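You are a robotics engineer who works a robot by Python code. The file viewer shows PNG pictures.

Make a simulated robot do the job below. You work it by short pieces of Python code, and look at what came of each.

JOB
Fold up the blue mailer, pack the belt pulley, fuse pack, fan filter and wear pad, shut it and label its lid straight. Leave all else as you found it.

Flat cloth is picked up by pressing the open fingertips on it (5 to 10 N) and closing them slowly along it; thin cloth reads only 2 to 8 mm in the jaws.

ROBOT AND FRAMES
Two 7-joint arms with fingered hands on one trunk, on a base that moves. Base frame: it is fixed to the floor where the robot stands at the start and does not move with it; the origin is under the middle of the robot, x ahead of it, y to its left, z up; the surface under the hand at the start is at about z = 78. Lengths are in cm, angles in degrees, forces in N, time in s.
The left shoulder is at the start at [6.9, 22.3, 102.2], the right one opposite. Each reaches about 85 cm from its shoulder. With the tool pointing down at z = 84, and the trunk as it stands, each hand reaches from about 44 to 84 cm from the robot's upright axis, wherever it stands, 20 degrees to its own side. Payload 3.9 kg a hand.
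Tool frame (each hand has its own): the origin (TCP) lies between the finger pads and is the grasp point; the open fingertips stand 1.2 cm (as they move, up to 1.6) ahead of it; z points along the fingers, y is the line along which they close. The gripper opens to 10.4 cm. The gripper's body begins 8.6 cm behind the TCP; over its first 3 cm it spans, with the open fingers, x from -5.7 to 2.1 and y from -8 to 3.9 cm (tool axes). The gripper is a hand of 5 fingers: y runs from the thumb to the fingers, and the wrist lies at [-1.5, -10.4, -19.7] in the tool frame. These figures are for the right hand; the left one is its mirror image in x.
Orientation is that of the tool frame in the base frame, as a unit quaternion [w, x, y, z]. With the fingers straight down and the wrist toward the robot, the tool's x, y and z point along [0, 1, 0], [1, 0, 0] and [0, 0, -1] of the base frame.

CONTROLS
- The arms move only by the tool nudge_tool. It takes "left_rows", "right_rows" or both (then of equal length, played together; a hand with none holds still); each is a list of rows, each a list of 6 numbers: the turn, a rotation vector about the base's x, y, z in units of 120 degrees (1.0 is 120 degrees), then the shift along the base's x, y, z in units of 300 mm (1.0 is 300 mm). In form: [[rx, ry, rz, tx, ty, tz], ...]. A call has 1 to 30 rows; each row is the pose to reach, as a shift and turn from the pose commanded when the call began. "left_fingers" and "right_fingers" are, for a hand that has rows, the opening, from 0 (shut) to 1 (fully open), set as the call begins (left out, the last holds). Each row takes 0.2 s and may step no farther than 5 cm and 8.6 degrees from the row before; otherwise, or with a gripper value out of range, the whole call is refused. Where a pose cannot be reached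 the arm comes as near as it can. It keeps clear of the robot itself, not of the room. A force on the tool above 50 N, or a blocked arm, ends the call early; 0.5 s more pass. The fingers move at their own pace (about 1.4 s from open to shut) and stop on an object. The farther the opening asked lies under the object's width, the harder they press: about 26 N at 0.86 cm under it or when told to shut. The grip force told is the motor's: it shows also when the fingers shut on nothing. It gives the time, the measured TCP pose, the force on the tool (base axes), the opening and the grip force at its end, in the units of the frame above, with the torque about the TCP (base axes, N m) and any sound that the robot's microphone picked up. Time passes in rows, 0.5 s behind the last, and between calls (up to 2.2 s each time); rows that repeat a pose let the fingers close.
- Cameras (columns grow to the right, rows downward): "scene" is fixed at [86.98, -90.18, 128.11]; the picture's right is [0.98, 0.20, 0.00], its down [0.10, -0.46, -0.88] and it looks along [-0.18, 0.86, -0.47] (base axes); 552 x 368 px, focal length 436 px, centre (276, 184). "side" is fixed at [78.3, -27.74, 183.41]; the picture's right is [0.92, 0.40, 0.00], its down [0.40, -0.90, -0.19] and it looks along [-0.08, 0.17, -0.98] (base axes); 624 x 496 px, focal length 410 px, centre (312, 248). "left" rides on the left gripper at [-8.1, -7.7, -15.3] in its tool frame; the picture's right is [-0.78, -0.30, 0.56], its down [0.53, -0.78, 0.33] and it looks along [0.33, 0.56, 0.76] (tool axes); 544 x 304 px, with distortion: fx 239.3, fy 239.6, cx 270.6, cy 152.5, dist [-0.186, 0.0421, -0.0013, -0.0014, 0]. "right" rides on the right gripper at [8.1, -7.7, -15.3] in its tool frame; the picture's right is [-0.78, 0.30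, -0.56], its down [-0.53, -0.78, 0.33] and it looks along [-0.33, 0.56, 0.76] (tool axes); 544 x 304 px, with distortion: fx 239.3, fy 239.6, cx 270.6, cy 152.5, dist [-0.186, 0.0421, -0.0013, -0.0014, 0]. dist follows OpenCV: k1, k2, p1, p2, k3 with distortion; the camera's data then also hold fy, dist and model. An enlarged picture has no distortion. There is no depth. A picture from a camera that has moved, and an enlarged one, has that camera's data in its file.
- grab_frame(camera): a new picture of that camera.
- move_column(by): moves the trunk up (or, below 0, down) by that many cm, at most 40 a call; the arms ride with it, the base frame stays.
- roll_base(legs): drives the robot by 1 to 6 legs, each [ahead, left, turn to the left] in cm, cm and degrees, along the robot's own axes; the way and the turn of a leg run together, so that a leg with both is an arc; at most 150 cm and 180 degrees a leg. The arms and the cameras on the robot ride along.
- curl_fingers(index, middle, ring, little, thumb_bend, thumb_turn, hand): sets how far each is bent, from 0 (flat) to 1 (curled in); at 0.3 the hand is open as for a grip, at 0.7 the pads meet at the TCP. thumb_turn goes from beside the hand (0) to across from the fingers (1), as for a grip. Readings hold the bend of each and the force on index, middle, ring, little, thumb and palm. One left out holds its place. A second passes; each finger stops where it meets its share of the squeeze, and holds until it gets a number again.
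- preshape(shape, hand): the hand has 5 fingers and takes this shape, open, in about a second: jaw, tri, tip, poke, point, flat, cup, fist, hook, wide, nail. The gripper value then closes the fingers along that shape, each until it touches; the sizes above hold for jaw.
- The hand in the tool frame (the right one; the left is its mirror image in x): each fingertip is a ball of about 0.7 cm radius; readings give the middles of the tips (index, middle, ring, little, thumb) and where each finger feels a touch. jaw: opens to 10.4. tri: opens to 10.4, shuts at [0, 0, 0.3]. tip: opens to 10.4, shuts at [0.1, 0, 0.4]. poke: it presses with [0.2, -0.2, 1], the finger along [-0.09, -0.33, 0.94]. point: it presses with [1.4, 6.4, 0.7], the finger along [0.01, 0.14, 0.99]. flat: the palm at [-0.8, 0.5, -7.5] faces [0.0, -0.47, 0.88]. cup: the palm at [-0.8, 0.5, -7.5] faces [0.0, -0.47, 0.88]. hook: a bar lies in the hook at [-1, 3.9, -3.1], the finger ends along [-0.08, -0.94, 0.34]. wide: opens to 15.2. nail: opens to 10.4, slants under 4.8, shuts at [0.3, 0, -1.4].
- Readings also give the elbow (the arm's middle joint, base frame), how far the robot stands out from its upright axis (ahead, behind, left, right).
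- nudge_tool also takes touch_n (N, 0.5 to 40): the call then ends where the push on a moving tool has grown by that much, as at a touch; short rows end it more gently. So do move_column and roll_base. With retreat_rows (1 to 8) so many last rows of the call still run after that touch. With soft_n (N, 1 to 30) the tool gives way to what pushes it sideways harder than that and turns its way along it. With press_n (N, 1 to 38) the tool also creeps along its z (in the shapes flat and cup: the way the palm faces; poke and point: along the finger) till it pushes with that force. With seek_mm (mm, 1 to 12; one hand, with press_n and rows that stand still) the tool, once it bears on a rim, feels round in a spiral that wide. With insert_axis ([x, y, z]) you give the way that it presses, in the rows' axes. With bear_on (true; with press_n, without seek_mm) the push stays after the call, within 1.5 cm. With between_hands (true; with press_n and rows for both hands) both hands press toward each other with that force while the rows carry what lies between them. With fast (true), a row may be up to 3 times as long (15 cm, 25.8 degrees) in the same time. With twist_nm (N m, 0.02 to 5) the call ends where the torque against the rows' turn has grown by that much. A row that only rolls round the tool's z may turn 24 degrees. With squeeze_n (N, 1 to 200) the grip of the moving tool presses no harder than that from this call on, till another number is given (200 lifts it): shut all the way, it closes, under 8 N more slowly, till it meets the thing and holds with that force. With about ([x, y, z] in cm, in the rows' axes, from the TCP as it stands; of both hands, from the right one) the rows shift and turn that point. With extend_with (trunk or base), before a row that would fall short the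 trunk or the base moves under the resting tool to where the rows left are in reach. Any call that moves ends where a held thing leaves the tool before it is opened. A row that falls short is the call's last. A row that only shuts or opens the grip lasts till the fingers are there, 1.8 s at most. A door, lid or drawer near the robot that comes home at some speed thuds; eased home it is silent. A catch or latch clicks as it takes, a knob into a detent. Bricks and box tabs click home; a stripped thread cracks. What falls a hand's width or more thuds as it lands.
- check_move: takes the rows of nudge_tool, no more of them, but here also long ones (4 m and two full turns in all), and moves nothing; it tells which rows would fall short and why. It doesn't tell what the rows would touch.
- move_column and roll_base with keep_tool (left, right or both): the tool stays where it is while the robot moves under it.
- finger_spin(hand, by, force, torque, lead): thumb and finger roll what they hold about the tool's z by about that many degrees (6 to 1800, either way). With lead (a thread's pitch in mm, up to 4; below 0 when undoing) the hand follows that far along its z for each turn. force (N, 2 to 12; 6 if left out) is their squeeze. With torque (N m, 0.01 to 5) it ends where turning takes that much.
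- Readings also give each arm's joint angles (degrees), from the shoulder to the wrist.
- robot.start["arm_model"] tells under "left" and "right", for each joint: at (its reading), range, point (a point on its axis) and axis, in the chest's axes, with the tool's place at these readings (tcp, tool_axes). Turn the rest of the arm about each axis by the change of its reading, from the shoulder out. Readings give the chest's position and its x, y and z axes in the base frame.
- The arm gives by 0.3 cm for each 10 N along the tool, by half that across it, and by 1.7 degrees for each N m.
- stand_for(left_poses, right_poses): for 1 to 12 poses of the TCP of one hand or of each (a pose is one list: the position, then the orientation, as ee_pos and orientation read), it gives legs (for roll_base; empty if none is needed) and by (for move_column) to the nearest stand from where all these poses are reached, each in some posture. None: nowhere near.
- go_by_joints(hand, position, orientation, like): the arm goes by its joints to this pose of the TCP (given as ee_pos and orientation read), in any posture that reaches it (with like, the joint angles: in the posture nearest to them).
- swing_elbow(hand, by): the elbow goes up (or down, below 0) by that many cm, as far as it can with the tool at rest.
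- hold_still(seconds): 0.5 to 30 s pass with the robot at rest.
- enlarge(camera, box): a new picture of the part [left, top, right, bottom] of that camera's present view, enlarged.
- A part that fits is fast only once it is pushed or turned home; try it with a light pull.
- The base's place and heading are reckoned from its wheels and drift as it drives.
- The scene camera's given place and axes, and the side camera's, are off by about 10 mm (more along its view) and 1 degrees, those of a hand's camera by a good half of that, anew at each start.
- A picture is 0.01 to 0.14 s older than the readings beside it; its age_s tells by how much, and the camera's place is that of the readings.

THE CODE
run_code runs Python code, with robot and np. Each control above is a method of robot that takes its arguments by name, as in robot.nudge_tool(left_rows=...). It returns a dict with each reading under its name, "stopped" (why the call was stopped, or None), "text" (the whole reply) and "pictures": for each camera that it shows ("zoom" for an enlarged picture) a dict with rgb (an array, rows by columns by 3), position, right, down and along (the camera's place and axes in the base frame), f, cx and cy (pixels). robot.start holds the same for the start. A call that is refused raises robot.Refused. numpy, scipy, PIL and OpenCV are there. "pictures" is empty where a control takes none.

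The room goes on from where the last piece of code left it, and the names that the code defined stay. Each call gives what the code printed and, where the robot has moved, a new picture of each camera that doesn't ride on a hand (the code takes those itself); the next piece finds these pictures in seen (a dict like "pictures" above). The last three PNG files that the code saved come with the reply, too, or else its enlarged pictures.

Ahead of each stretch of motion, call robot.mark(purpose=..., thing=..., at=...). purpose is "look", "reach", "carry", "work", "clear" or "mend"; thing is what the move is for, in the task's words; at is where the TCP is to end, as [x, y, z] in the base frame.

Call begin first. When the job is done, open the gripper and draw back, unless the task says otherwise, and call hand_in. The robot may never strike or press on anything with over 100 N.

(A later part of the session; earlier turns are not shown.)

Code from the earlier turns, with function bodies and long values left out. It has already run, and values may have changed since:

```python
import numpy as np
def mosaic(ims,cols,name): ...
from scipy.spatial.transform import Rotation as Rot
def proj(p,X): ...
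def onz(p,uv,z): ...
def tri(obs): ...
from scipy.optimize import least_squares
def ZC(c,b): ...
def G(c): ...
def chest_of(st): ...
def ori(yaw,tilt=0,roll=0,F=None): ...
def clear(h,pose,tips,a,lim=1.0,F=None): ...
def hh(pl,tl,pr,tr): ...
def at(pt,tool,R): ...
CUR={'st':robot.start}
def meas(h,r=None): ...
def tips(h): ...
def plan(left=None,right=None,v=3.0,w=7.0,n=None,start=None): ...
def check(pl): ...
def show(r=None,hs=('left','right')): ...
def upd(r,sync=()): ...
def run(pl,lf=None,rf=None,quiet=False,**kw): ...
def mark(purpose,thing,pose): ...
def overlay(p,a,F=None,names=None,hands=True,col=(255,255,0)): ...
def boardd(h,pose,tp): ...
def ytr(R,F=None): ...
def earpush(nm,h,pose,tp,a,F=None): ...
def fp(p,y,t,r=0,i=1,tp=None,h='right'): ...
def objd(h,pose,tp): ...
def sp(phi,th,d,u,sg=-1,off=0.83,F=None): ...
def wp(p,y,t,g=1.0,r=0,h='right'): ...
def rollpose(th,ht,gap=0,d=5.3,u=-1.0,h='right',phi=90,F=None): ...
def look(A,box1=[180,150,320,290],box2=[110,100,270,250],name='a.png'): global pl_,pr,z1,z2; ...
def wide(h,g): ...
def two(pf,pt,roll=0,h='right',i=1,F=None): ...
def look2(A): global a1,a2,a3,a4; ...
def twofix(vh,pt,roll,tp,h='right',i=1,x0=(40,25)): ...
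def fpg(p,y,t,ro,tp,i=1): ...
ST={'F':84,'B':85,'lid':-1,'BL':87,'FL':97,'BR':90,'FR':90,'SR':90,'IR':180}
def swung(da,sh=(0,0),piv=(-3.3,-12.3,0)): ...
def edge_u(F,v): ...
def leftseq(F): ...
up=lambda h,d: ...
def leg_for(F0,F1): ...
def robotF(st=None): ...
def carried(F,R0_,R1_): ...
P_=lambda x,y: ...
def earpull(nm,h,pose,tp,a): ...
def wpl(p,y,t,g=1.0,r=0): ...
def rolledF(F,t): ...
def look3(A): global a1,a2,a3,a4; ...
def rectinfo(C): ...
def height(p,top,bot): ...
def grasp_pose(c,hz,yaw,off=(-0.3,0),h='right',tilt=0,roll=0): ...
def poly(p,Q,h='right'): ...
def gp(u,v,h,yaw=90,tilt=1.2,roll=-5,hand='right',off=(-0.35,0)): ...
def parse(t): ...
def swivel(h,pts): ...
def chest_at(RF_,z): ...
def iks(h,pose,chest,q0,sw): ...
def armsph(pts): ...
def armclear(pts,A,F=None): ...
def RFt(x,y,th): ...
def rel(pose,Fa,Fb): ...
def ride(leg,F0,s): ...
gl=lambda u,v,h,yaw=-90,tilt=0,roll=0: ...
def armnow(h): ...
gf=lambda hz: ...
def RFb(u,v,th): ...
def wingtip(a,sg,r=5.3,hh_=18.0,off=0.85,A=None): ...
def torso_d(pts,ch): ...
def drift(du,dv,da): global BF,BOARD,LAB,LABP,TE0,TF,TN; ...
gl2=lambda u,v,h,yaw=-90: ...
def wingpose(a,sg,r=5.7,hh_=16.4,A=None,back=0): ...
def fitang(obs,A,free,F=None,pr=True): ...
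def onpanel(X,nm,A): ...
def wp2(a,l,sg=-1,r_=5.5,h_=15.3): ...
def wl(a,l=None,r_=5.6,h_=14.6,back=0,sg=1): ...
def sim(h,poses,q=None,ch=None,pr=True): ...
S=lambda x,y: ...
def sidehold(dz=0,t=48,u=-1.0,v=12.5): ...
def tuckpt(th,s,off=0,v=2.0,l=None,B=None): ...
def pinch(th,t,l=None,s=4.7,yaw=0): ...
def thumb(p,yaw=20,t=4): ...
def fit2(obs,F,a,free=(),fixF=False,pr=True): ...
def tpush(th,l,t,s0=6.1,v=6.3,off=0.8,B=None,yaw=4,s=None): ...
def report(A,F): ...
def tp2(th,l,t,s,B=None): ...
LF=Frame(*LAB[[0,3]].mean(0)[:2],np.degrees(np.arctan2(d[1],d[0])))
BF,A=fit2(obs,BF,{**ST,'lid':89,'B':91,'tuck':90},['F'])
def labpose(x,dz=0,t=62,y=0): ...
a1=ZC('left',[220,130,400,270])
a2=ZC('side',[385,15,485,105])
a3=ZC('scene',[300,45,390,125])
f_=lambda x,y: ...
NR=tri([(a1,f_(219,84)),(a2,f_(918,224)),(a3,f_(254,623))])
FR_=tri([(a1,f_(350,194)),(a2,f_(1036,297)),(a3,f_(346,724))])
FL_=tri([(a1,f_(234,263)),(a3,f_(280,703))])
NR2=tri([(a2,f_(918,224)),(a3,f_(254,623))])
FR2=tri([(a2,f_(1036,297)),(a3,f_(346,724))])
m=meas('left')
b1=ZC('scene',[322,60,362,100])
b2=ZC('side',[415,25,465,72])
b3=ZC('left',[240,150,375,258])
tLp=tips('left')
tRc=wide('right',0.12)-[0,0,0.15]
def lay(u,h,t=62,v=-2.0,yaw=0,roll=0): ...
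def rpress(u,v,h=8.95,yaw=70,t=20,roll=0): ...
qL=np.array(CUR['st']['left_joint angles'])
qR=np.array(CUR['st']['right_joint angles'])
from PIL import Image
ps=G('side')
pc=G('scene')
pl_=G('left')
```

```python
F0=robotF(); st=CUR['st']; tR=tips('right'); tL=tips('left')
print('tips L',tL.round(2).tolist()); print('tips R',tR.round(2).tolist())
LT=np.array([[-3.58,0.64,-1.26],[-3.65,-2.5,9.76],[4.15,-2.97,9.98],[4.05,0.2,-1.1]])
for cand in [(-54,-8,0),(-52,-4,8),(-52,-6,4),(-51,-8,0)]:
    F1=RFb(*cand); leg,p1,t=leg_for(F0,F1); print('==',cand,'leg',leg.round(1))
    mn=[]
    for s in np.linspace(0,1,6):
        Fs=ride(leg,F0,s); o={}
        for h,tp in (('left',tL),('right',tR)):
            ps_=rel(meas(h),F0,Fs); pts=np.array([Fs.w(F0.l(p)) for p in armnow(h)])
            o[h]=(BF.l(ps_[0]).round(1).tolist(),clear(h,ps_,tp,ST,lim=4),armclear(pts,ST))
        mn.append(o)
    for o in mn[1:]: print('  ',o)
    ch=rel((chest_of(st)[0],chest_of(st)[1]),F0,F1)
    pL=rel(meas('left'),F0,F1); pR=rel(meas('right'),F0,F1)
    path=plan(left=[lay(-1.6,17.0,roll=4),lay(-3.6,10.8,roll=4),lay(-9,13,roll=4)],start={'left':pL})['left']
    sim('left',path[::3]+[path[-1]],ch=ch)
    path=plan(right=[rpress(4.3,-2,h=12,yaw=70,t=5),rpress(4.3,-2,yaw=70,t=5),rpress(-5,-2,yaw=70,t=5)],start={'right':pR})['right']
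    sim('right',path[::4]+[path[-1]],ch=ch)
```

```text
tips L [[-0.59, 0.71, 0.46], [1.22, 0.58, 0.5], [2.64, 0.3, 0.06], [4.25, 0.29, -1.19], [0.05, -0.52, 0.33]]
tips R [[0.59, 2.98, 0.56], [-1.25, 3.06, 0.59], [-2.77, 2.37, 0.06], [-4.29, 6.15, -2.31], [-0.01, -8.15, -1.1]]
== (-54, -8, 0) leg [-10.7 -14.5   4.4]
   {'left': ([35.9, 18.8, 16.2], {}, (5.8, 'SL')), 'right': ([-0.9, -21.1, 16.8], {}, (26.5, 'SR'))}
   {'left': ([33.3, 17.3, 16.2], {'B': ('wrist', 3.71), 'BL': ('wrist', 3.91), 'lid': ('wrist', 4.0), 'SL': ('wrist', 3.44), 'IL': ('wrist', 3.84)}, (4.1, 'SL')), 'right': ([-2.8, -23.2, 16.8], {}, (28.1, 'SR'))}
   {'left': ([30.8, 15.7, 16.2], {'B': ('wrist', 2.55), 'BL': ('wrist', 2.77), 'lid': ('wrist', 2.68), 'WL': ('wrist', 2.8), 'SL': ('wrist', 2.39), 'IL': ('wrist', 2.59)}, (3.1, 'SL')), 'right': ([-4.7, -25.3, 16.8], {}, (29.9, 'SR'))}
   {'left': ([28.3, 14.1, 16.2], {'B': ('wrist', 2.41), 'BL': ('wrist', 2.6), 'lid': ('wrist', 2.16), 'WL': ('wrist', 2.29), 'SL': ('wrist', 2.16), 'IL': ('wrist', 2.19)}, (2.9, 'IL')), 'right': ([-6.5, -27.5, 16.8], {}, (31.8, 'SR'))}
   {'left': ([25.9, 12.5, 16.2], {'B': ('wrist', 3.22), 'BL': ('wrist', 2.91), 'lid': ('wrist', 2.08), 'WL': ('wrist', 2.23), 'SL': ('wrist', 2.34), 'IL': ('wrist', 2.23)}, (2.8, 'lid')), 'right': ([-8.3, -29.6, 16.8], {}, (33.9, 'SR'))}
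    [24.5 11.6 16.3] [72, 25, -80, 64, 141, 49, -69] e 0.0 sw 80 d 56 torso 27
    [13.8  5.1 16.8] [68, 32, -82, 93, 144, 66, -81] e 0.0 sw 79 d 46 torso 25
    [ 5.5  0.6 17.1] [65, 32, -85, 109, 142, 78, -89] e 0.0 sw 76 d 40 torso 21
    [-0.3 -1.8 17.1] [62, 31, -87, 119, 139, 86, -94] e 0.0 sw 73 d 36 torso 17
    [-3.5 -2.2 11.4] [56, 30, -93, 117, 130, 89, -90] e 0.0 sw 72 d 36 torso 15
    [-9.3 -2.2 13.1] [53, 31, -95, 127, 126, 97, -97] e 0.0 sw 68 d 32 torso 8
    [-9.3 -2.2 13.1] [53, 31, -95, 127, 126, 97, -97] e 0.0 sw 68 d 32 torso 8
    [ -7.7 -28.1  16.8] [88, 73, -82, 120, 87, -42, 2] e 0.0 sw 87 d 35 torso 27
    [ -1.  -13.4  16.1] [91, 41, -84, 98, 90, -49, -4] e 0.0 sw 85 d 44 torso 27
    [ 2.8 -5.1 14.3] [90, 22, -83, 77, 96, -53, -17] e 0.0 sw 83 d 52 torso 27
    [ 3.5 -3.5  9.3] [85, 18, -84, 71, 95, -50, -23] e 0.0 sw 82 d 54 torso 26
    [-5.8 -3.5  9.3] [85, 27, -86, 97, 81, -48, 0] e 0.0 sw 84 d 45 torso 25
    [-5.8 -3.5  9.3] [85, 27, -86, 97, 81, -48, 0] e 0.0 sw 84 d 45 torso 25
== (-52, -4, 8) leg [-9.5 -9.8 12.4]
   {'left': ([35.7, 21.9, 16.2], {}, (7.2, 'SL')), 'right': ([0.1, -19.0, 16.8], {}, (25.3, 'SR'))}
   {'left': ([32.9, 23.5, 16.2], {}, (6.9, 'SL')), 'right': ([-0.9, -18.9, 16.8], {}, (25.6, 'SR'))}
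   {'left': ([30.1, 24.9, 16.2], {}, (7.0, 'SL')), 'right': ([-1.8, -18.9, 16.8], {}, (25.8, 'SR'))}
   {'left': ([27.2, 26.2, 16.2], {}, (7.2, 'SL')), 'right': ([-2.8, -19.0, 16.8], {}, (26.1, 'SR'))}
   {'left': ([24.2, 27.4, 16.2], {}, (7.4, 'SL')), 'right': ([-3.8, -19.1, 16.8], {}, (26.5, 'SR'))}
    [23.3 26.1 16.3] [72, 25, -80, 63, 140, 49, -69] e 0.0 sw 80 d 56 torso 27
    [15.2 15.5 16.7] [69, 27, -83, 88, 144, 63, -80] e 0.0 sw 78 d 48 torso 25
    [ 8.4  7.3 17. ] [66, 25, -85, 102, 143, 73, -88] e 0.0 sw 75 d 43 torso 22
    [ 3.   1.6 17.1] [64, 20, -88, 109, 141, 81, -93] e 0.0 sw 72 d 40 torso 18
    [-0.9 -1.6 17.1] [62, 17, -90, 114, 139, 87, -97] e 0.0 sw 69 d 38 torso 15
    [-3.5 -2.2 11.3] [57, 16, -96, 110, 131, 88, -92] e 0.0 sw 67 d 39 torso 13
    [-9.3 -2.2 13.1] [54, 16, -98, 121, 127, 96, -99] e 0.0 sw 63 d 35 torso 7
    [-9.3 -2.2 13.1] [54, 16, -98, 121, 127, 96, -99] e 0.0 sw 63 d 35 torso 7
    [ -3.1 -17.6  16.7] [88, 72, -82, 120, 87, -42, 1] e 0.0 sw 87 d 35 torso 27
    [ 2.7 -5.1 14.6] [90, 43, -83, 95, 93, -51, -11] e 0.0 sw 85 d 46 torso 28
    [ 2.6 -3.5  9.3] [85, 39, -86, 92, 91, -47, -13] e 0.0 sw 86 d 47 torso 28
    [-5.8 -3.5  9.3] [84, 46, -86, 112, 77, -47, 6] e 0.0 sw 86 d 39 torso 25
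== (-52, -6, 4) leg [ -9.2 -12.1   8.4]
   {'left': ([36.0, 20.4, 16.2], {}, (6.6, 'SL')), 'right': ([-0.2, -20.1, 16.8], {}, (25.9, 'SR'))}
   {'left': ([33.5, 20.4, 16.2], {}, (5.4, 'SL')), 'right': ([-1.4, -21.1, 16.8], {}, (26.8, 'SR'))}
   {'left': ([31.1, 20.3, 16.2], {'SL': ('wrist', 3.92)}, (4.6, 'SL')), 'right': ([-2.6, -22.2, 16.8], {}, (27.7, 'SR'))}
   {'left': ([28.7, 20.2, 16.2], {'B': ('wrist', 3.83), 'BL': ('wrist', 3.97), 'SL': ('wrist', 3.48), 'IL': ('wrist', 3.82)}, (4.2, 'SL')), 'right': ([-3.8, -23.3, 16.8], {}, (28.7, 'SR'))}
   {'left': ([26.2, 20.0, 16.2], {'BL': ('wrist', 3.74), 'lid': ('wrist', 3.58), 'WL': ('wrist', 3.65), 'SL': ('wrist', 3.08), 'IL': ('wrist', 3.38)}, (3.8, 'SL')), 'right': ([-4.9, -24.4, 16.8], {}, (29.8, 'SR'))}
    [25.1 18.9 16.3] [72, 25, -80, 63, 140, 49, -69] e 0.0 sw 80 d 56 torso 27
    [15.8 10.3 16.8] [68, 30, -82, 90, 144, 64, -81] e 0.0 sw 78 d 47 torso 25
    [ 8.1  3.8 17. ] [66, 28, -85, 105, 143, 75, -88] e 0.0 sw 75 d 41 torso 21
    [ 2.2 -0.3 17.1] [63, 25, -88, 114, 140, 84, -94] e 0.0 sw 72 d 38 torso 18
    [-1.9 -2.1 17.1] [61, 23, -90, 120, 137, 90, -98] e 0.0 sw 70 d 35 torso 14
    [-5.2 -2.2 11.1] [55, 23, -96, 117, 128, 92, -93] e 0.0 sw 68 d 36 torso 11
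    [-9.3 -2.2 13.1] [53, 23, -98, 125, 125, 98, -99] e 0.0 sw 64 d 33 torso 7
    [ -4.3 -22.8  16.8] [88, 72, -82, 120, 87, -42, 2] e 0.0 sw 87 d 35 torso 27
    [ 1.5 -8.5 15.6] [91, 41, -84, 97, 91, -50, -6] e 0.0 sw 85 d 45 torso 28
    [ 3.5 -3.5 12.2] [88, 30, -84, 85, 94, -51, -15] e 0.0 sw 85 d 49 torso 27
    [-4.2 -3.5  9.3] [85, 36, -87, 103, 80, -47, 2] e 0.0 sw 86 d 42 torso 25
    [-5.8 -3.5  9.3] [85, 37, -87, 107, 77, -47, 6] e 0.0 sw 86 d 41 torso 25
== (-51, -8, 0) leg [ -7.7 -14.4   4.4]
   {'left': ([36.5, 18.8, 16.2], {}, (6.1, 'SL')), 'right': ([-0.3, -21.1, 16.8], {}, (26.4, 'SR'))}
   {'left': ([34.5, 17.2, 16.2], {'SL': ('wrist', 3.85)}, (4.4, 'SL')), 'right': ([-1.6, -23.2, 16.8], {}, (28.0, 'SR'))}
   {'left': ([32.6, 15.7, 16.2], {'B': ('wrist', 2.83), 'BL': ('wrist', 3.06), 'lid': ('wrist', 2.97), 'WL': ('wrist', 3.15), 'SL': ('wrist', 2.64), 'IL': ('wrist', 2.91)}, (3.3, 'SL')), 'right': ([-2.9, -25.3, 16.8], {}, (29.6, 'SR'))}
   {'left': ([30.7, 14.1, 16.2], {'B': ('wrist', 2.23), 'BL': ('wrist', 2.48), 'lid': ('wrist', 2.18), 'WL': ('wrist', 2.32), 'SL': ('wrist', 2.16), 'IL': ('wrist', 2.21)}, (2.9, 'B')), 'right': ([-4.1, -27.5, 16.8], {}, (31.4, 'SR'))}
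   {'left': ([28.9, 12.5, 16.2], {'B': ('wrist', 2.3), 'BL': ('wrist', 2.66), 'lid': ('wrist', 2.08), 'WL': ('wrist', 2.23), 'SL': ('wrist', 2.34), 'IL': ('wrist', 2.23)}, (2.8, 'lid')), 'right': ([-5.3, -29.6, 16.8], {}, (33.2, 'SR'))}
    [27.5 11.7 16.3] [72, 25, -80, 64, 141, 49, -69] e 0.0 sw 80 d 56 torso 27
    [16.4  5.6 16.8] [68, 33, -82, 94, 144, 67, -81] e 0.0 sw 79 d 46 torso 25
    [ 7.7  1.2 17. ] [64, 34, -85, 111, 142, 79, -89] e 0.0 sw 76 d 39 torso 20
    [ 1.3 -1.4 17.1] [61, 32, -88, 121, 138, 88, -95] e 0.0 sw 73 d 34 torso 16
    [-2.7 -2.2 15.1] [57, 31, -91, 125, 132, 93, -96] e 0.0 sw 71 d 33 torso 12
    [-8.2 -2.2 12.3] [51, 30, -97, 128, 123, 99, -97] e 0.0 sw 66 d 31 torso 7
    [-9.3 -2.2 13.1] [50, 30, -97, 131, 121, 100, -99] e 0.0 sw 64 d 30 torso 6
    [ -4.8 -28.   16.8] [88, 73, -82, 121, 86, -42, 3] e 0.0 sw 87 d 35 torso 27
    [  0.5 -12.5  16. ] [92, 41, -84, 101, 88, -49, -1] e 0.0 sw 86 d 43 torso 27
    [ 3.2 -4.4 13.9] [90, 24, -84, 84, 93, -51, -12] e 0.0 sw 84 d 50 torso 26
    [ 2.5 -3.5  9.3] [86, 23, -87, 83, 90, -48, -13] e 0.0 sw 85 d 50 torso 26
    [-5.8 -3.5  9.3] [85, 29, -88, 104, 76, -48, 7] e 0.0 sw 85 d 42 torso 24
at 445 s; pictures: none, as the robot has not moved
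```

```python
F0=robotF(); F1=RFb(-55,-5.5,5); leg,p1,t=leg_for(F0,F1); print('leg',leg.round(1))
for s in np.linspace(0,1,6)[1:]:
    Fs=ride(leg,F0,s); o={}
    for h,tp in (('left',tL),('right',tR)):
        ps_=rel(meas(h),F0,Fs); pts=np.array([Fs.w(F0.l(p)) for p in armnow(h)])
        o[h]=(BF.l(ps_[0]).round(1).tolist(),min([v[1] for v in clear(h,ps_,tp,ST,lim=9).values()]+[9]),armclear(pts,ST),boardd(h,ps_,tp))
    print(o)
mark('carry','label',lay(-1.6,16.5,roll=4))
r=robot.roll_base(legs=[[float(x) for x in leg.round(2)]]); upd(r,sync=('left','right')); show(r)
RF=robotF(); print(BF.l(RF.o).round(2),RF.a-BF.a)
```

```text
leg [-12.3 -11.5   9.4]
{'left': ([35.3, 20.8, 16.2], 5.96, (6.5, 'SL'), 40.5), 'right': ([-0.7, -19.8, 16.8], 9, (25.8, 'SR'), 16.0)}
{'left': ([32.2, 21.2, 16.2], 4.88, (5.5, 'SL'), 40.3), 'right': ([-2.5, -20.5, 16.8], 9, (26.6, 'SR'), 16.7)}
{'left': ([29.1, 21.5, 16.2], 4.48, (5.2, 'SL'), 40.3), 'right': ([-4.2, -21.3, 16.8], 9, (27.4, 'SR'), 17.4)}
{'left': ([25.9, 21.8, 16.2], 4.17, (4.8, 'SL'), 40.2), 'right': ([-5.9, -22.2, 16.8], 9, (28.4, 'SR'), 18.2)}
{'left': ([22.8, 21.9, 16.2], 3.81, (4.5, 'SL'), 40.3), 'right': ([-7.6, -23.1, 16.8], 9, (29.5, 'SR'), 19.0)}
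  >> left_touch: [[-0.7, 0.18, 0.26], [1.09, -0.05, 0.32], -, -, [-0.03, -0.02, 0.45]]
t 447.1 stopped: None {}
  left tcp(box) [22.9  22.79 16.3 ] err [0. 0. 0.] 0.0 F(box) [ 0.7 -0.  -0.6] ff [3.8, 2.7, 0.0, 0.0, 6.7, 0.1] open 0.0 q [73, 24, -80, 60, 140, 47, -67]
  right tcp(box) [ -6.98 -22.39  16.75] err [0. 0. 0.] 0.0 F(box) [ 0.1 -0.5  0.3] ff [0.1, 0.1, 0.0, 0.1, 0.1, 0.0] open 9.76 q [87, 76, -82, 122, 87, -41, 2]
[-54.81  -5.29   0.  ] 5.351938123429335
at 447 s; pictures: scene, side
```

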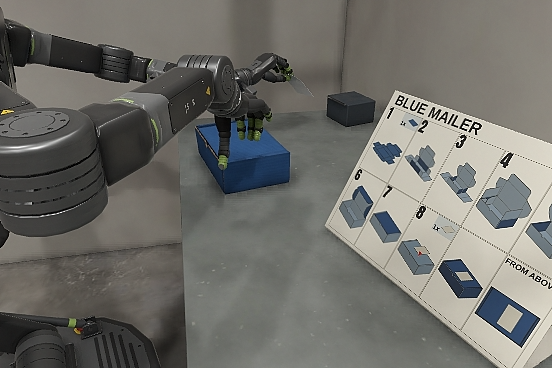

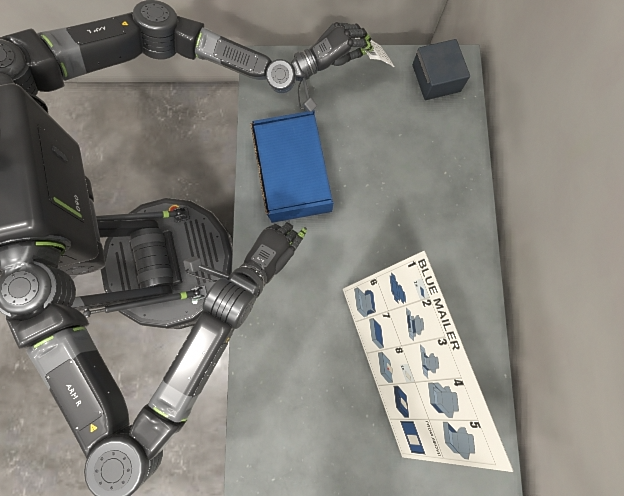

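```python
z1=ZC('side',[230,100,386,224]); z2=ZC('side',[335,20,413,82]); z3=ZC('scene',[255,50,333,112]); pr_=G('right'); pl_=G('left')
print([x['rgb'].shape for x in (z1,z2,z3)])
NM=['lid','F','SL','SR','B']
mosaic([overlay(z1,ST,names=NM),overlay(z2,ST,names=[ 'none']),overlay(z3,ST,names=['none']),z2['rgb']],2,'a.png')
im=overlay(pr_,ST,names=NM); Image.fromarray(im).resize((1088,608),Image.LANCZOS).save('b.png')
im=overlay(pl_,ST,names=['none']); Image.fromarray(im).resize((1088,608),Image.LANCZOS).save('c.png')
```

```text
[(496, 624, 3), (496, 624, 3), (368, 552, 3)]
at 447 s; pictures: a.png, b.png, c.png
```

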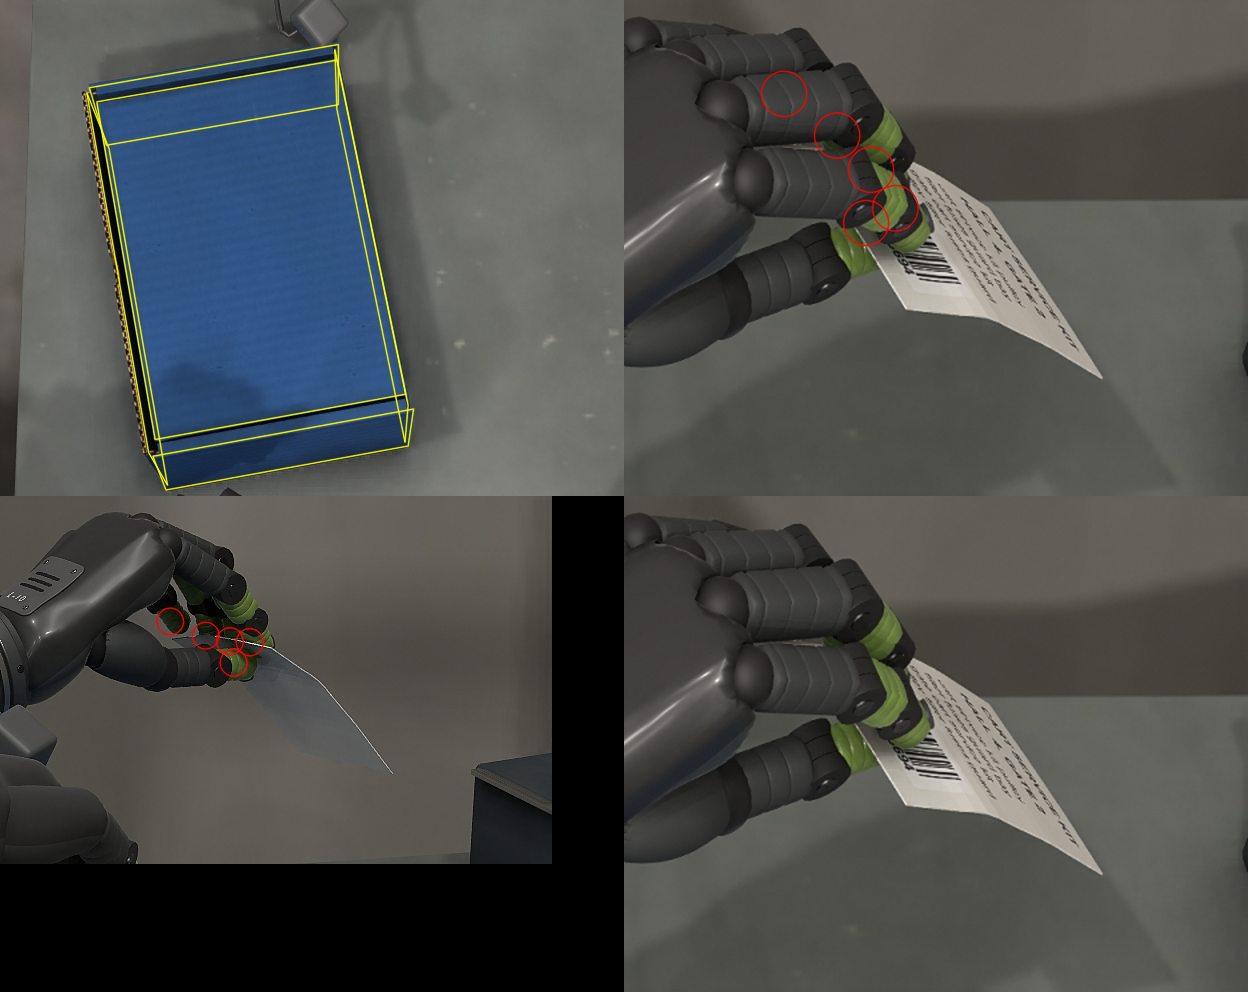

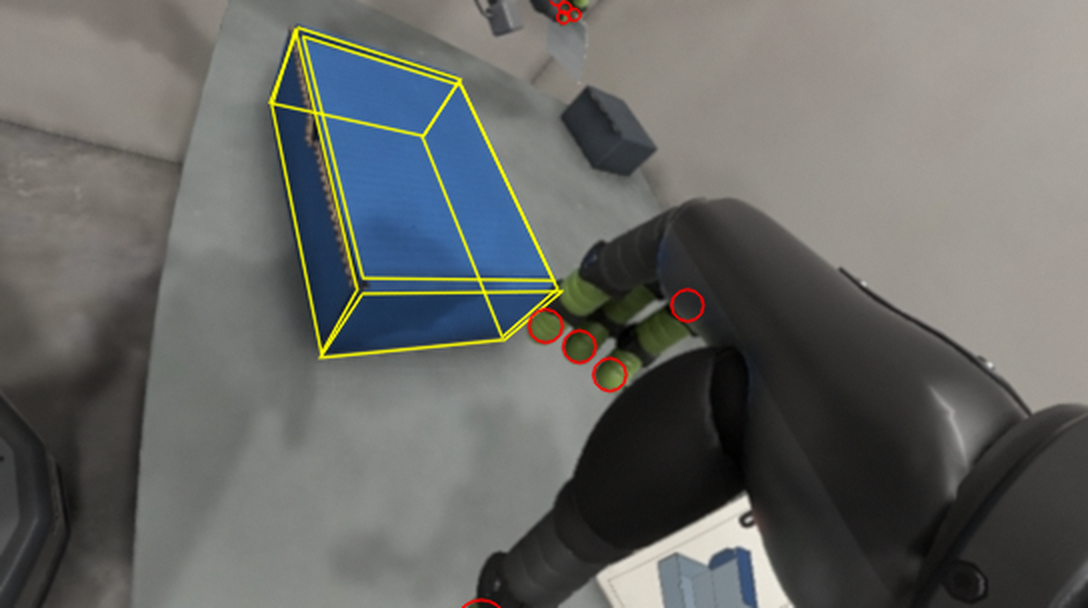

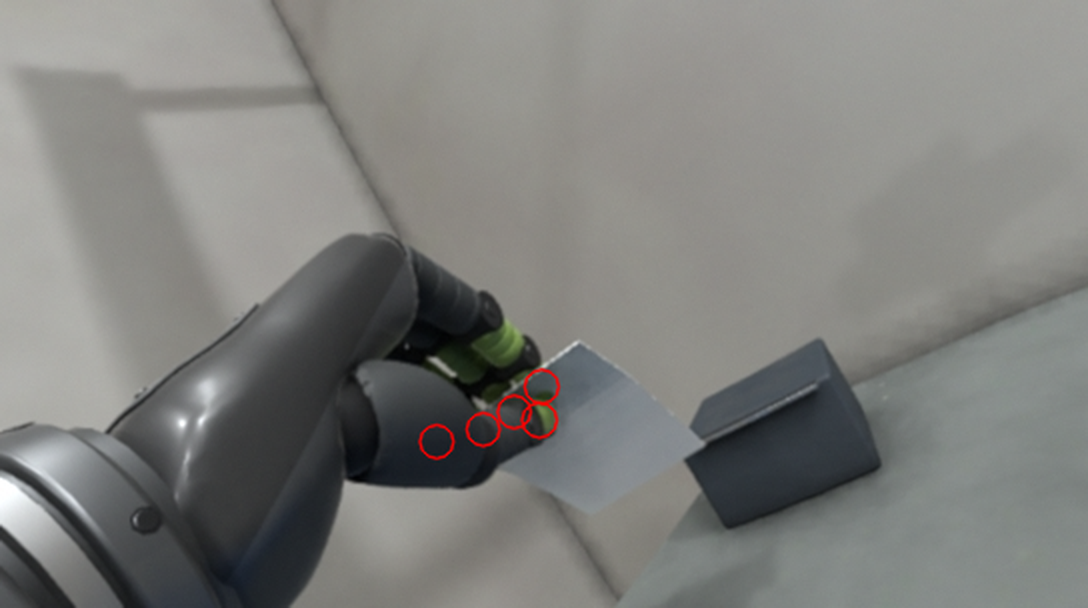

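```python
z4=ZC('side',[255,200,333,262]); z5=ZC('scene',[205,110,295,170]); z6=ZC('right',[125,5,295,185]); z7=ZC('right',[140,110,290,194])
print([x['rgb'].shape for x in (z4,z5,z6,z7)])
mosaic([overlay(z4,ST,names=['none']),overlay(z5,ST,names=['none']),z6['rgb'],overlay(z6,ST,names=NM)],2,'a.png')
mosaic([z7['rgb'],overlay(z7,ST,names=NM)],2,'b.png')
```

```text
[(496, 624, 3), (368, 552, 3), (307, 544, 3), (307, 544, 3)]
at 447 s; pictures: a.png, b.png
```

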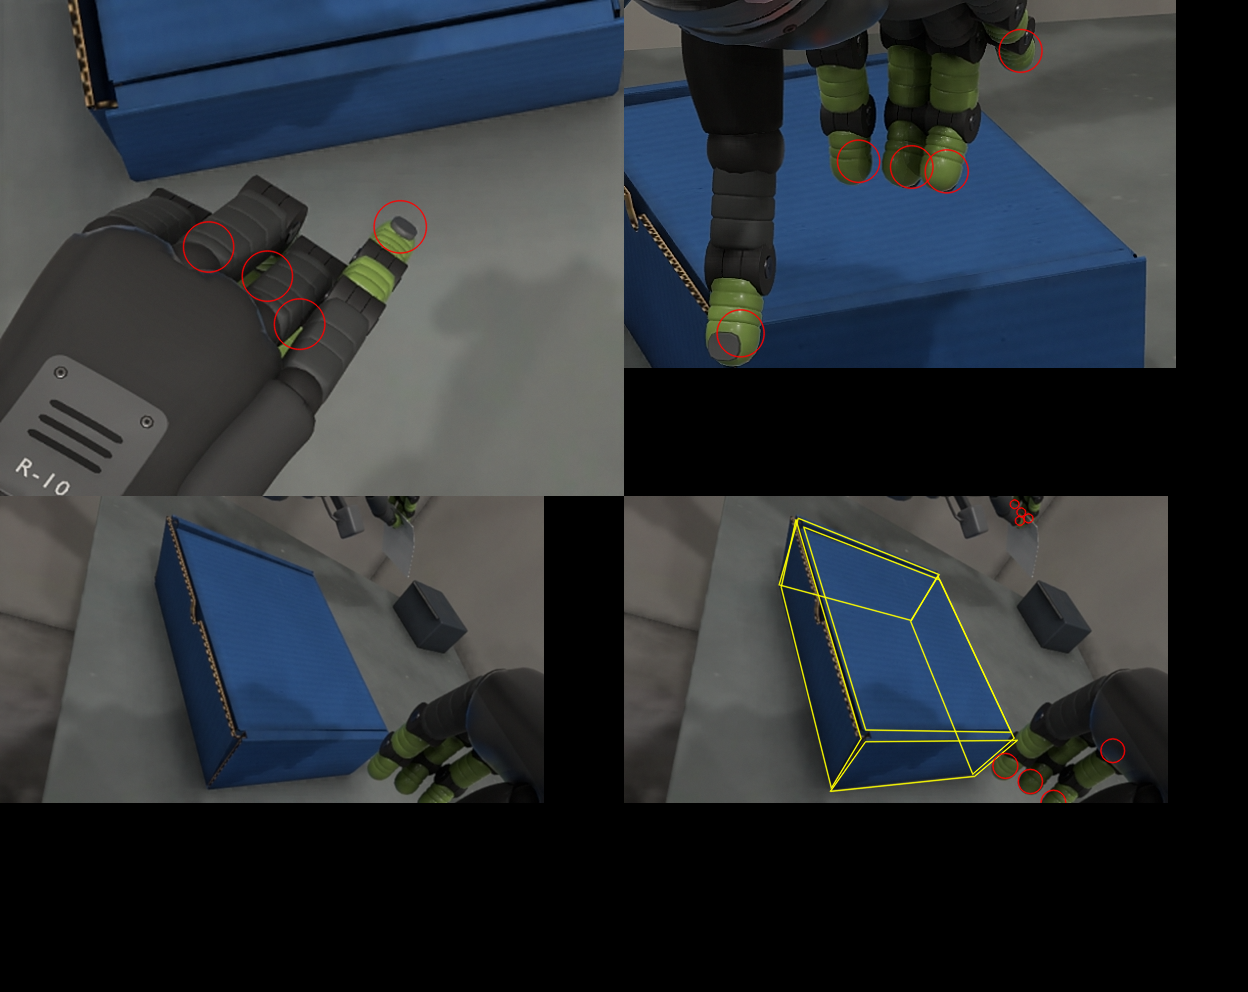

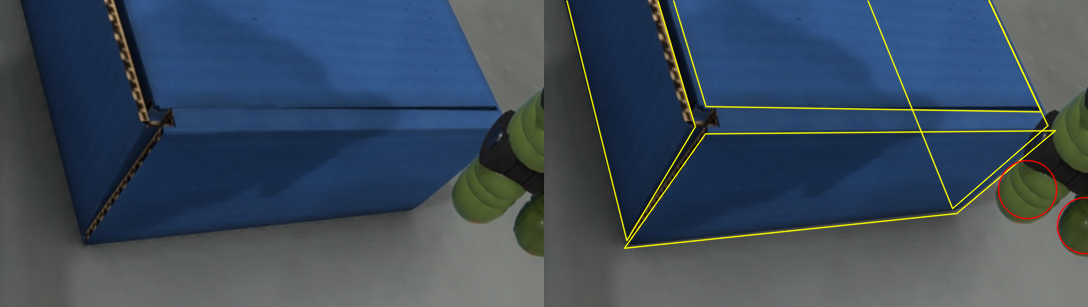

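```python
zl=ZC('left',[225,155,375,265])
Image.fromarray(zl['rgb']).resize((1088,614),Image.LANCZOS).save('a.png')
z8=ZC('side',[355,32,401,69]); z9=ZC('scene',[272,62,320,100])
mosaic([z8['rgb'],z9['rgb']],2,'b.png')
print(zl['rgb'].shape,z8['rgb'].shape,z9['rgb'].shape)
```

```text
(307, 544, 3) (496, 624, 3) (368, 552, 3)
at 447 s; pictures: a.png, b.png
```

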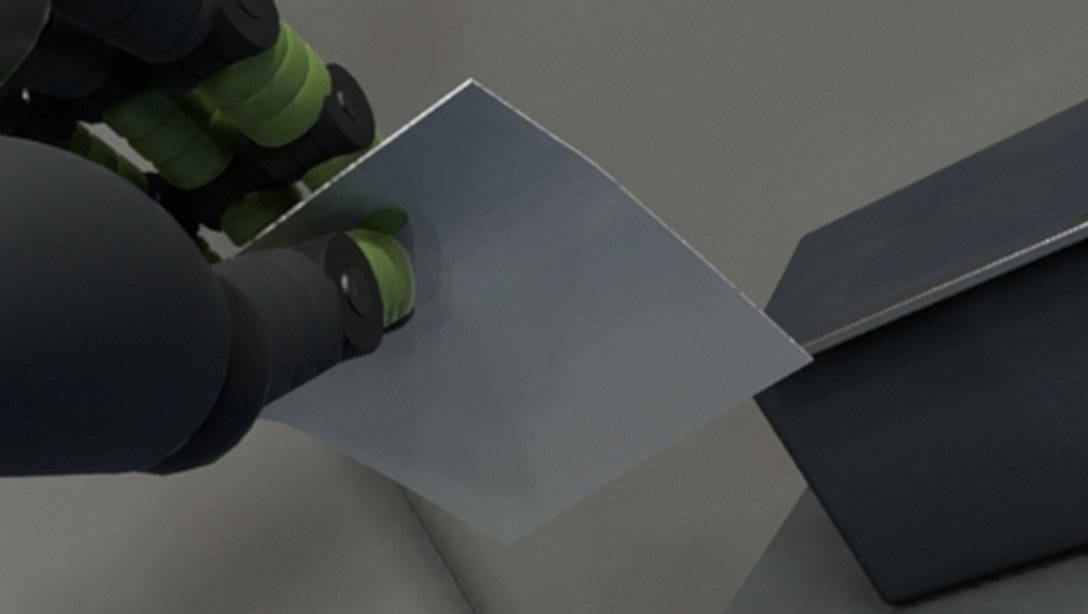

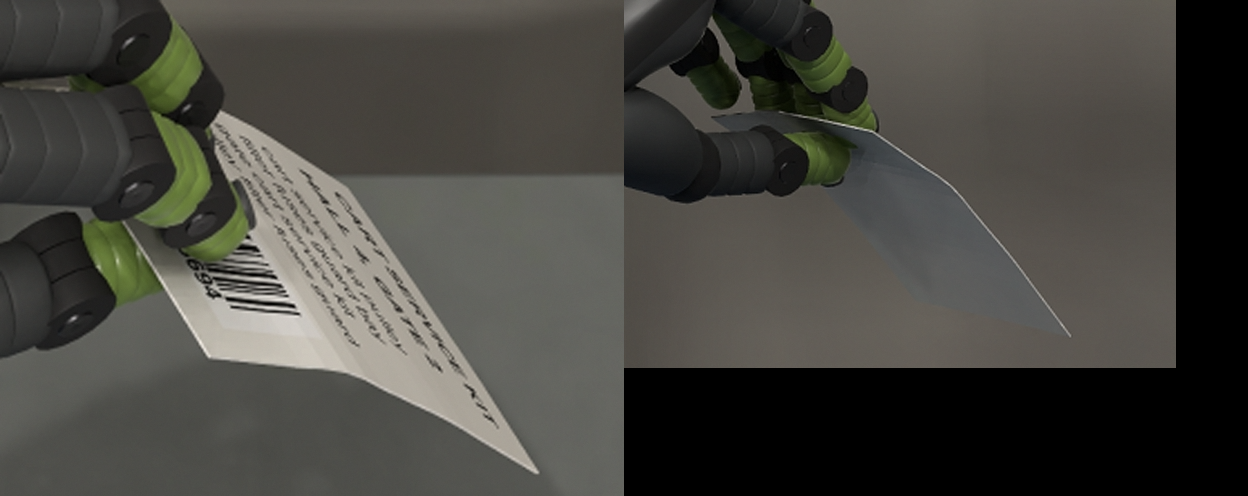

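```python
LW,LL=7.6,11.45
def labchain(x):
    # x: near-edge middle (tool), rotvec, 3 hinge angles -> right and left edge points in tool frame
    R=Rot.from_rotvec(x[3:6]).as_matrix(); p=np.array(x[:3],float); wv=R@[1,0,0]; pts=[p.copy()]; a=0
    for k in range(4):
        if k: a+=x[5+k]
        p=p+R@np.array([0,-np.sin(np.radians(a)),np.cos(np.radians(a))])*LL/4; pts.append(p.copy())
    pts=np.array(pts); return pts-wv*LW/2, pts+wv*LW/2
def fitlab(obs,x0=None,pose=None,dw=0.05):
    P,R=pose or meas('left')
    x0=np.r_[0.2,0.4,-1.2,0,0,0,17,7,1,0,0] if x0 is None else x0
    def f(x):
        Rt,Lf=labchain(x); r=[]
        for p,uv,sd,k,fixed in obs:
            X=P+R@(Rt if sd=='R' else Lf)[k]+(np.r_[x[9:11],0] if fixed else 0)
            r+=list((proj(p,X)-uv)*((X-p['position'])@p['along'])/p['f'])
        return np.r_[r,(x[6:9]-x0[6:9])*0.004,x[9:11]*dw]
    s=least_squares(f,x0,loss='soft_l1',f_scale=0.1); print('x',s.x.round(2),'res',np.abs(s.fun[:2*len(obs)]).reshape(-1,2).max(1).round(2)); return s.x
obs=[(zl,(235.5,39.5),'R',0,0),(zl,(406.5,179),'R',4,0),(zl,(253.5,273),'L',4,0),
     (z8,(208,357),'R',0,1),(z8,(538,473),'R',4,1),(z8,(349,187),'L',4,1),(z8,(355,374),'R',1,1),
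     (z9,(249,131),'R',0,1),(z9,(447,337),'R',4,1),(z9,(89,117),'L',0,1),(z9,(328,185),'R',1,1)]
XL=fitlab(obs); Rt,Lf=labchain(XL); print(Rt.round(2)); print(Lf.round(2)); print('drift box',BF.R.T@np.r_[XL[9:],0])
wv=(Lf[0]-Rt[0])/LW
def f(x): return (BF.R.T@ori(x[0],62,x[1])@wv-[0,1,0])
s=least_squares(f,[0,0]); print('yaw,roll',s.x)
ps_=lay(-1.6,16.5,yaw=s.x[0],roll=s.x[1])
print([BF.l(ps_[0]+ps_[1]@p).round(2).tolist() for p in Rt]); print([BF.l(ps_[0]+ps_[1]@p).round(2).tolist() for p in Lf])
```

```text
x [ 0.3   0.09 -1.38  0.13  0.   -0.1  -2.99 13.19 14.36  0.68 -0.4 ] res [0.09 0.02 0.03 0.06 0.05 0.07 0.76 0.13 0.04 0.3  0.61]
[[-3.48  0.46 -1.35]
 [-3.5   0.08  1.48]
 [-3.5  -0.15  4.34]
 [-3.57 -1.02  7.06]
 [-3.7  -2.53  9.49]]
[[ 4.08 -0.27 -1.4 ]
 [ 4.07 -0.65  1.43]
 [ 4.06 -0.87  4.29]
 [ 4.   -1.74  7.01]
 [ 3.87 -3.26  9.44]]
drift box [ 0.32479093 -0.72097201  0.        ]
yaw,roll [-2.89607499  4.66630613]
[[-3.1, -5.64, 17.36], [-0.77, -5.64, 15.7], [1.65, -5.64, 14.16], [3.65, -5.64, 12.12], [5.08, -5.64, 9.64]]
[[-3.1, 1.96, 17.36], [-0.77, 1.96, 15.7], [1.65, 1.96, 14.16], [3.65, 1.96, 12.12], [5.08, 1.96, 9.64]]
at 447 s; pictures: none, as the robot has not moved
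```

```python
obs2=[o for o in obs if o[3]!=1]
XL=fitlab(obs2); Rt,Lf=labchain(XL); wv=(Lf[0]-Rt[0])/LW
s=least_squares(f,[0,0]); YW,RL=s.x; print('yaw,roll',s.x)
FE=(Rt[4]+Lf[4])/2; print('far mid',FE.round(2))
def farpose(u,v,h,t=62,yaw=None,roll=None): return at(BF.w([u,v,h]),FE,ori(YW if yaw is None else yaw,t,RL if roll is None else roll))
H=farpose(5.7,-1.7,9.9); print(BF.l(H[0]).round(2))
mid=(BF.w([8,7.5,18.6]),ori(2,62,3))
pl=plan(left=[mid,H],v=2.6)
for p in pl['left'][::2]:
    print(BF.l(p[0]).round(1),'far',BF.l(p[0]+p[1]@FE).round(1),min([v[1] for v in clear('left',p,tL,ST,lim=9).values()]+[9]),hh(p,tL,meas('right'),tR))
sim('left',pl['left'][::4]+[pl['left'][-1]]); check(pl)
```

```text
x [ 0.29  0.12 -1.46  0.03  0.   -0.1  14.78  4.98 -0.    0.66 -0.38] res [0.04 0.03 0.03 0.01 0.05 0.07 0.07 0.02 0.36]
yaw,roll [-2.888289    4.66195683]
far mid [ 0.07 -2.89  9.46]
[-1.32 -1.99 16.87]
[22.3 22.2 16.5] far [29.1 23.8  9.5] 4.21 (28.3, 'cam', 'index2')
[18.8 18.5 17.5] far [25.6 19.9 10.5] 4.03 (24.3, 'cam', 'index2')
[15.2 14.9 18.2] far [22.2 16.  11.2] 4.15 (20.7, 'cam', 'index2')
[11.7 11.3 18.5] far [18.6 12.2 11.5] 4.75 (17.6, 'cam', 'index2')
[ 8.1  7.6 18.6] far [15.1  8.3 11.6] 6.07 (15.3, 'cam', 'index2')
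[ 4.6  4.  18.3] far [11.6  4.5 11.3] 7.86 (14.1, 'cam', 'index2')
[ 1.   0.4 17.6] far [ 8.1  0.8 10.6] 7.6 (14.1, 'cam', 'index2')
[-1.3 -2.  16.9] far [ 5.7 -1.7  9.9] 6.91 (14.7, 'palm', 'index1')
    [22.3 22.2 16.5] [72, 25, -80, 62, 140, 48, -68] e 0.0 sw 80 d 56 torso 27
    [15.2 14.9 18.2] [71, 31, -82, 86, 145, 58, -79] e 0.0 sw 80 d 49 torso 26
    [ 8.1  7.6 18.6] [69, 31, -84, 102, 146, 68, -86] e 0.0 sw 78 d 43 torso 23
    [ 1.   0.4 17.6] [66, 25, -88, 112, 142, 78, -92] e 0.0 sw 74 d 39 torso 19
    [-1.3 -2.  16.9] [64, 22, -90, 113, 140, 82, -94] e 0.0 sw 72 d 38 torso 17
check: every row is in reach
left fingertips at the last pose, as now bent (base frame): [[56.2, 7.0, 95.2], [55.3, 8.5, 95.1], [54.0, 9.6, 95.3], [52.3, 10.3, 96.0], [55.4, 7.3, 94.2]]
at 447 s; pictures: scene, side
```

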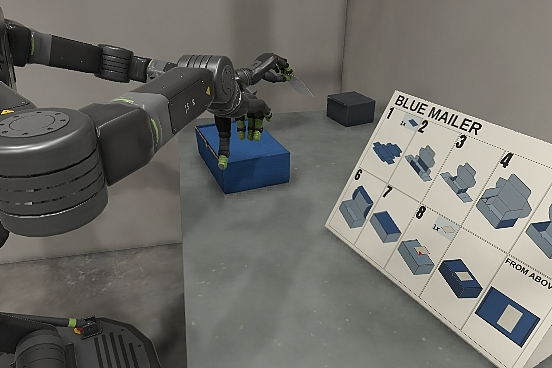

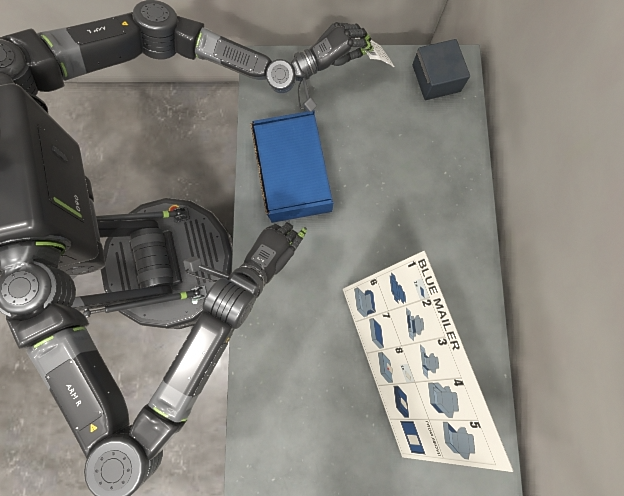

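```python
YW,RL=-2.0,4.6
H=farpose(5.7,-1.7,9.9)
pl=plan(left=[mid,H],v=2.6)
mark('carry','label',H)
r=run(pl)
z1=ZC('side',[245,125,345,205]); z2=ZC('scene',[215,105,295,165]); pr_=G('right'); zl=ZC('left',[225,155,375,265])
mosaic([z1['rgb'],z2['rgb'],pr_['rgb'],zl['rgb']],2,'a.png')
```

```text
>> left_touch: [[-0.58, 0.1, 0.23], [1.08, 0.02, 0.4], -, -, [0.08, 0.0, 0.36]] | left joints allow a turn about the tool's z of: [100.0, -100.0]
t 450.5 stopped: None {}
  left tcp(box) [-1.28 -2.32 16.92] err [ 0.03 -0.23  0.05] 0.1 F(box) [0.9 1.1 0.2] ff [4.3, 2.6, 0.0, 0.0, 6.8, 0.1] open 0.0 q [63, 21, -89, 113, 140, 83, -95]
at 450 s; pictures: scene, side, a.png
```

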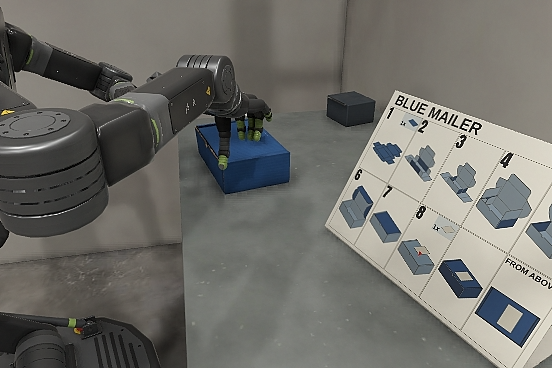

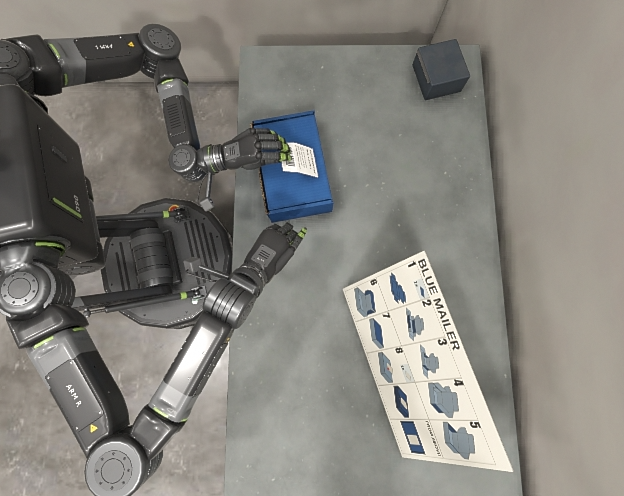

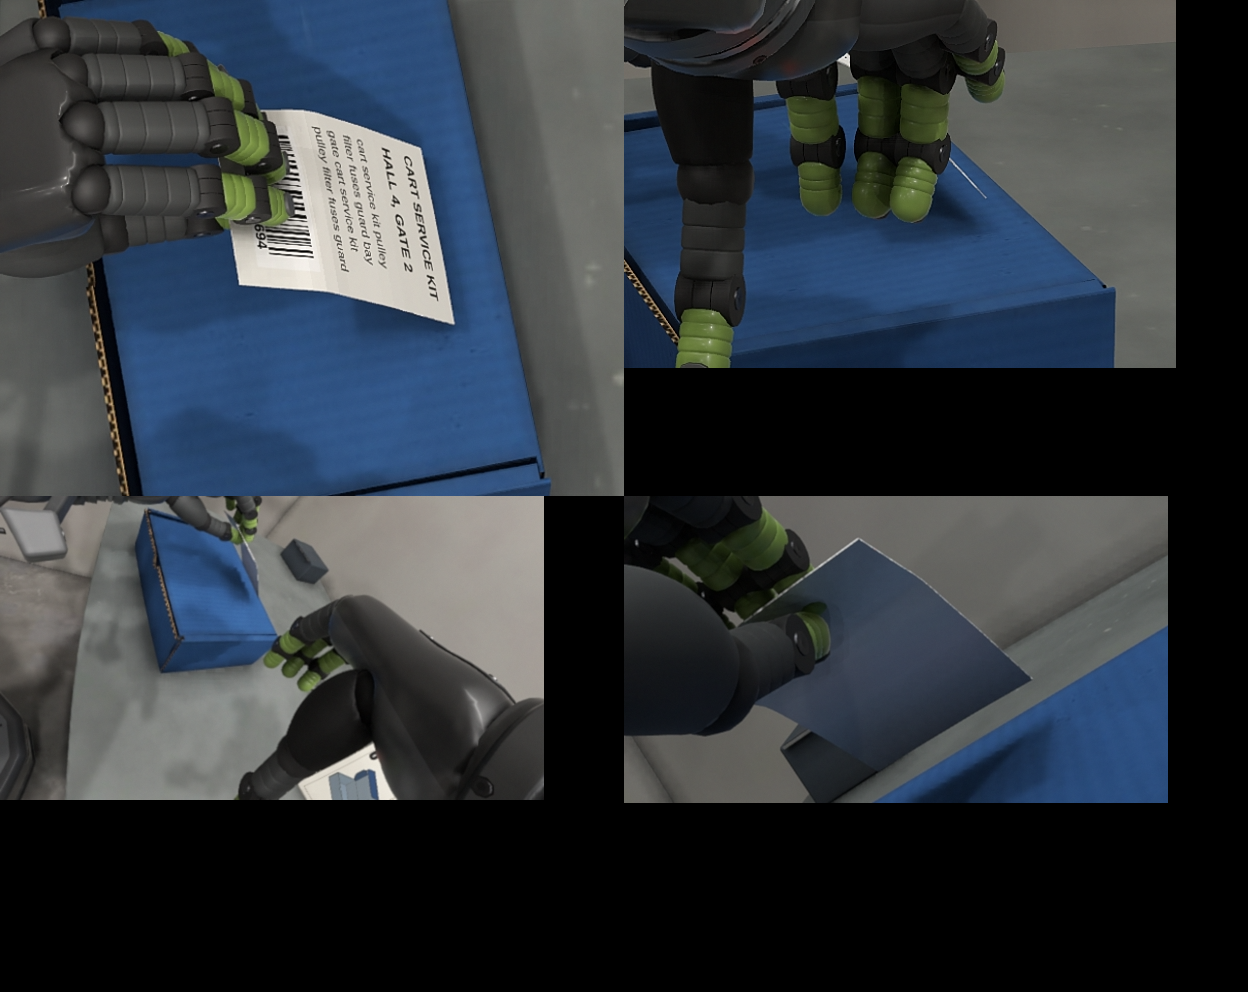

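```python
from scipy import ndimage as ndi
def edgefit(p,a,b,hw=6,n=25,sign=0):
    """subpixel straight edge between picture points a and b"""
    im=ndi.gaussian_filter(p['rgb'].astype(float),(0.8,0.8,0)); a=np.array(a,float); b=np.array(b,float); d=(b-a)/np.linalg.norm(b-a); nn=np.array([-d[1],d[0]]); out=[]
    s=np.arange(-hw,hw+.01,0.25)
    for t in np.linspace(0.08,0.92,n):
        c=a+(b-a)*t; P=c+s[:,None]*nn
        v=np.stack([ndi.map_coordinates(im[...,k],[P[:,1],P[:,0]],order=1,mode='nearest') for k in range(3)],1)
        g=np.linalg.norm(np.gradient(v,axis=0),axis=1); w=np.maximum(g-0.6*g.max(),0); out.append(c+nn*(w@s/w.sum()))
    out=np.array(out); tt=(out-a)@d; ss=(out-a)@nn
    k=least_squares(lambda x:x[0]+x[1]*tt-ss,[0,0],loss='soft_l1',f_scale=0.3).x; L=np.linalg.norm(b-a)
    return a+nn*k[0], b+nn*(k[0]+k[1]*L)
def onh(p,uv,h): return BF.l(onz(p,uv,78+h))
def lineang(p,e,h):
    A,B_=onh(p,e[0],h),onh(p,e[1],h); d=B_-A; return A.round(2)[:2],B_.round(2)[:2],round((np.degrees(np.arctan2(d[1],d[0]))+45)%90-45,2)
print('lid back',lineang(z1,edgefit(z1,(447,2),(539,450)),8.1))
print('lid right',lineang(z1,edgefit(z1,(340,491),(535,457),hw=3),8.15))
e=edgefit(z1,(421,148),(454,324)); print('label far',e,lineang(z1,e,9.9))
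zr=ZC('right',[190,0,320,100])
o=[(zl,(235,42.5),'R',0,0),(zl,(407.5,183),'R',4,0),(zl,(254,275),'L',4,0),(z1,(239,285),'R',0,1),(z1,e[1],'R',4,1),(z1,e[0],'L',4,1),(z2,(362,198),'R',4,1)]
XL=fitlab(o,x0=XL); Rt,Lf=labchain(XL); P,R=meas('left'); dd=np.r_[XL[9:],0]
print('drift',BF.R.T@dd); print([BF.l(P+R@p+dd).round(2).tolist() for p in Rt]); print([BF.l(P+R@p+dd).round(2).tolist() for p in Lf])
print('tri FR',BF.l(tri([(z1,e[1]),(z2,(362,198))])[0]).round(2))
mosaic([zr['rgb'],overlay(z1,ST,names=NM)],2,'a.png')
```

```text
lid back (array([8.01, 8.53]), array([  8.01, -11.35]), np.float64(0.02))
lid right (array([ -0.13, -11.66]), array([  7.81, -11.59]), np.float64(0.48))
label far (array([421.0321568, 147.9939706]), array([454.9996266 , 323.81257001])) (array([5.62, 1.48]), array([ 5.57, -6.15]), np.float64(-0.42))
x [ 4.500e-01  1.300e-01 -1.560e+00  5.000e-02 -1.000e-02 -7.000e-02
  1.458e+01  4.790e+00 -1.000e-01  3.100e-01 -4.000e-01] res [0.02 0.02 0.01 0.01 0.01 0.03 0.03]
drift [ 0.02017476 -0.50405698  0.        ]
[[-2.58, -6.2, 17.75], [-0.12, -6.19, 16.29], [1.89, -6.17, 14.25], [3.73, -6.15, 12.05], [5.56, -6.13, 9.86]]
[[-2.55, 1.4, 17.86], [-0.09, 1.41, 16.39], [1.92, 1.42, 14.35], [3.76, 1.45, 12.16], [5.59, 1.47, 9.96]]
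tri FR [ 5.55 -6.13  9.86]
at 450 s; pictures: a.png
```

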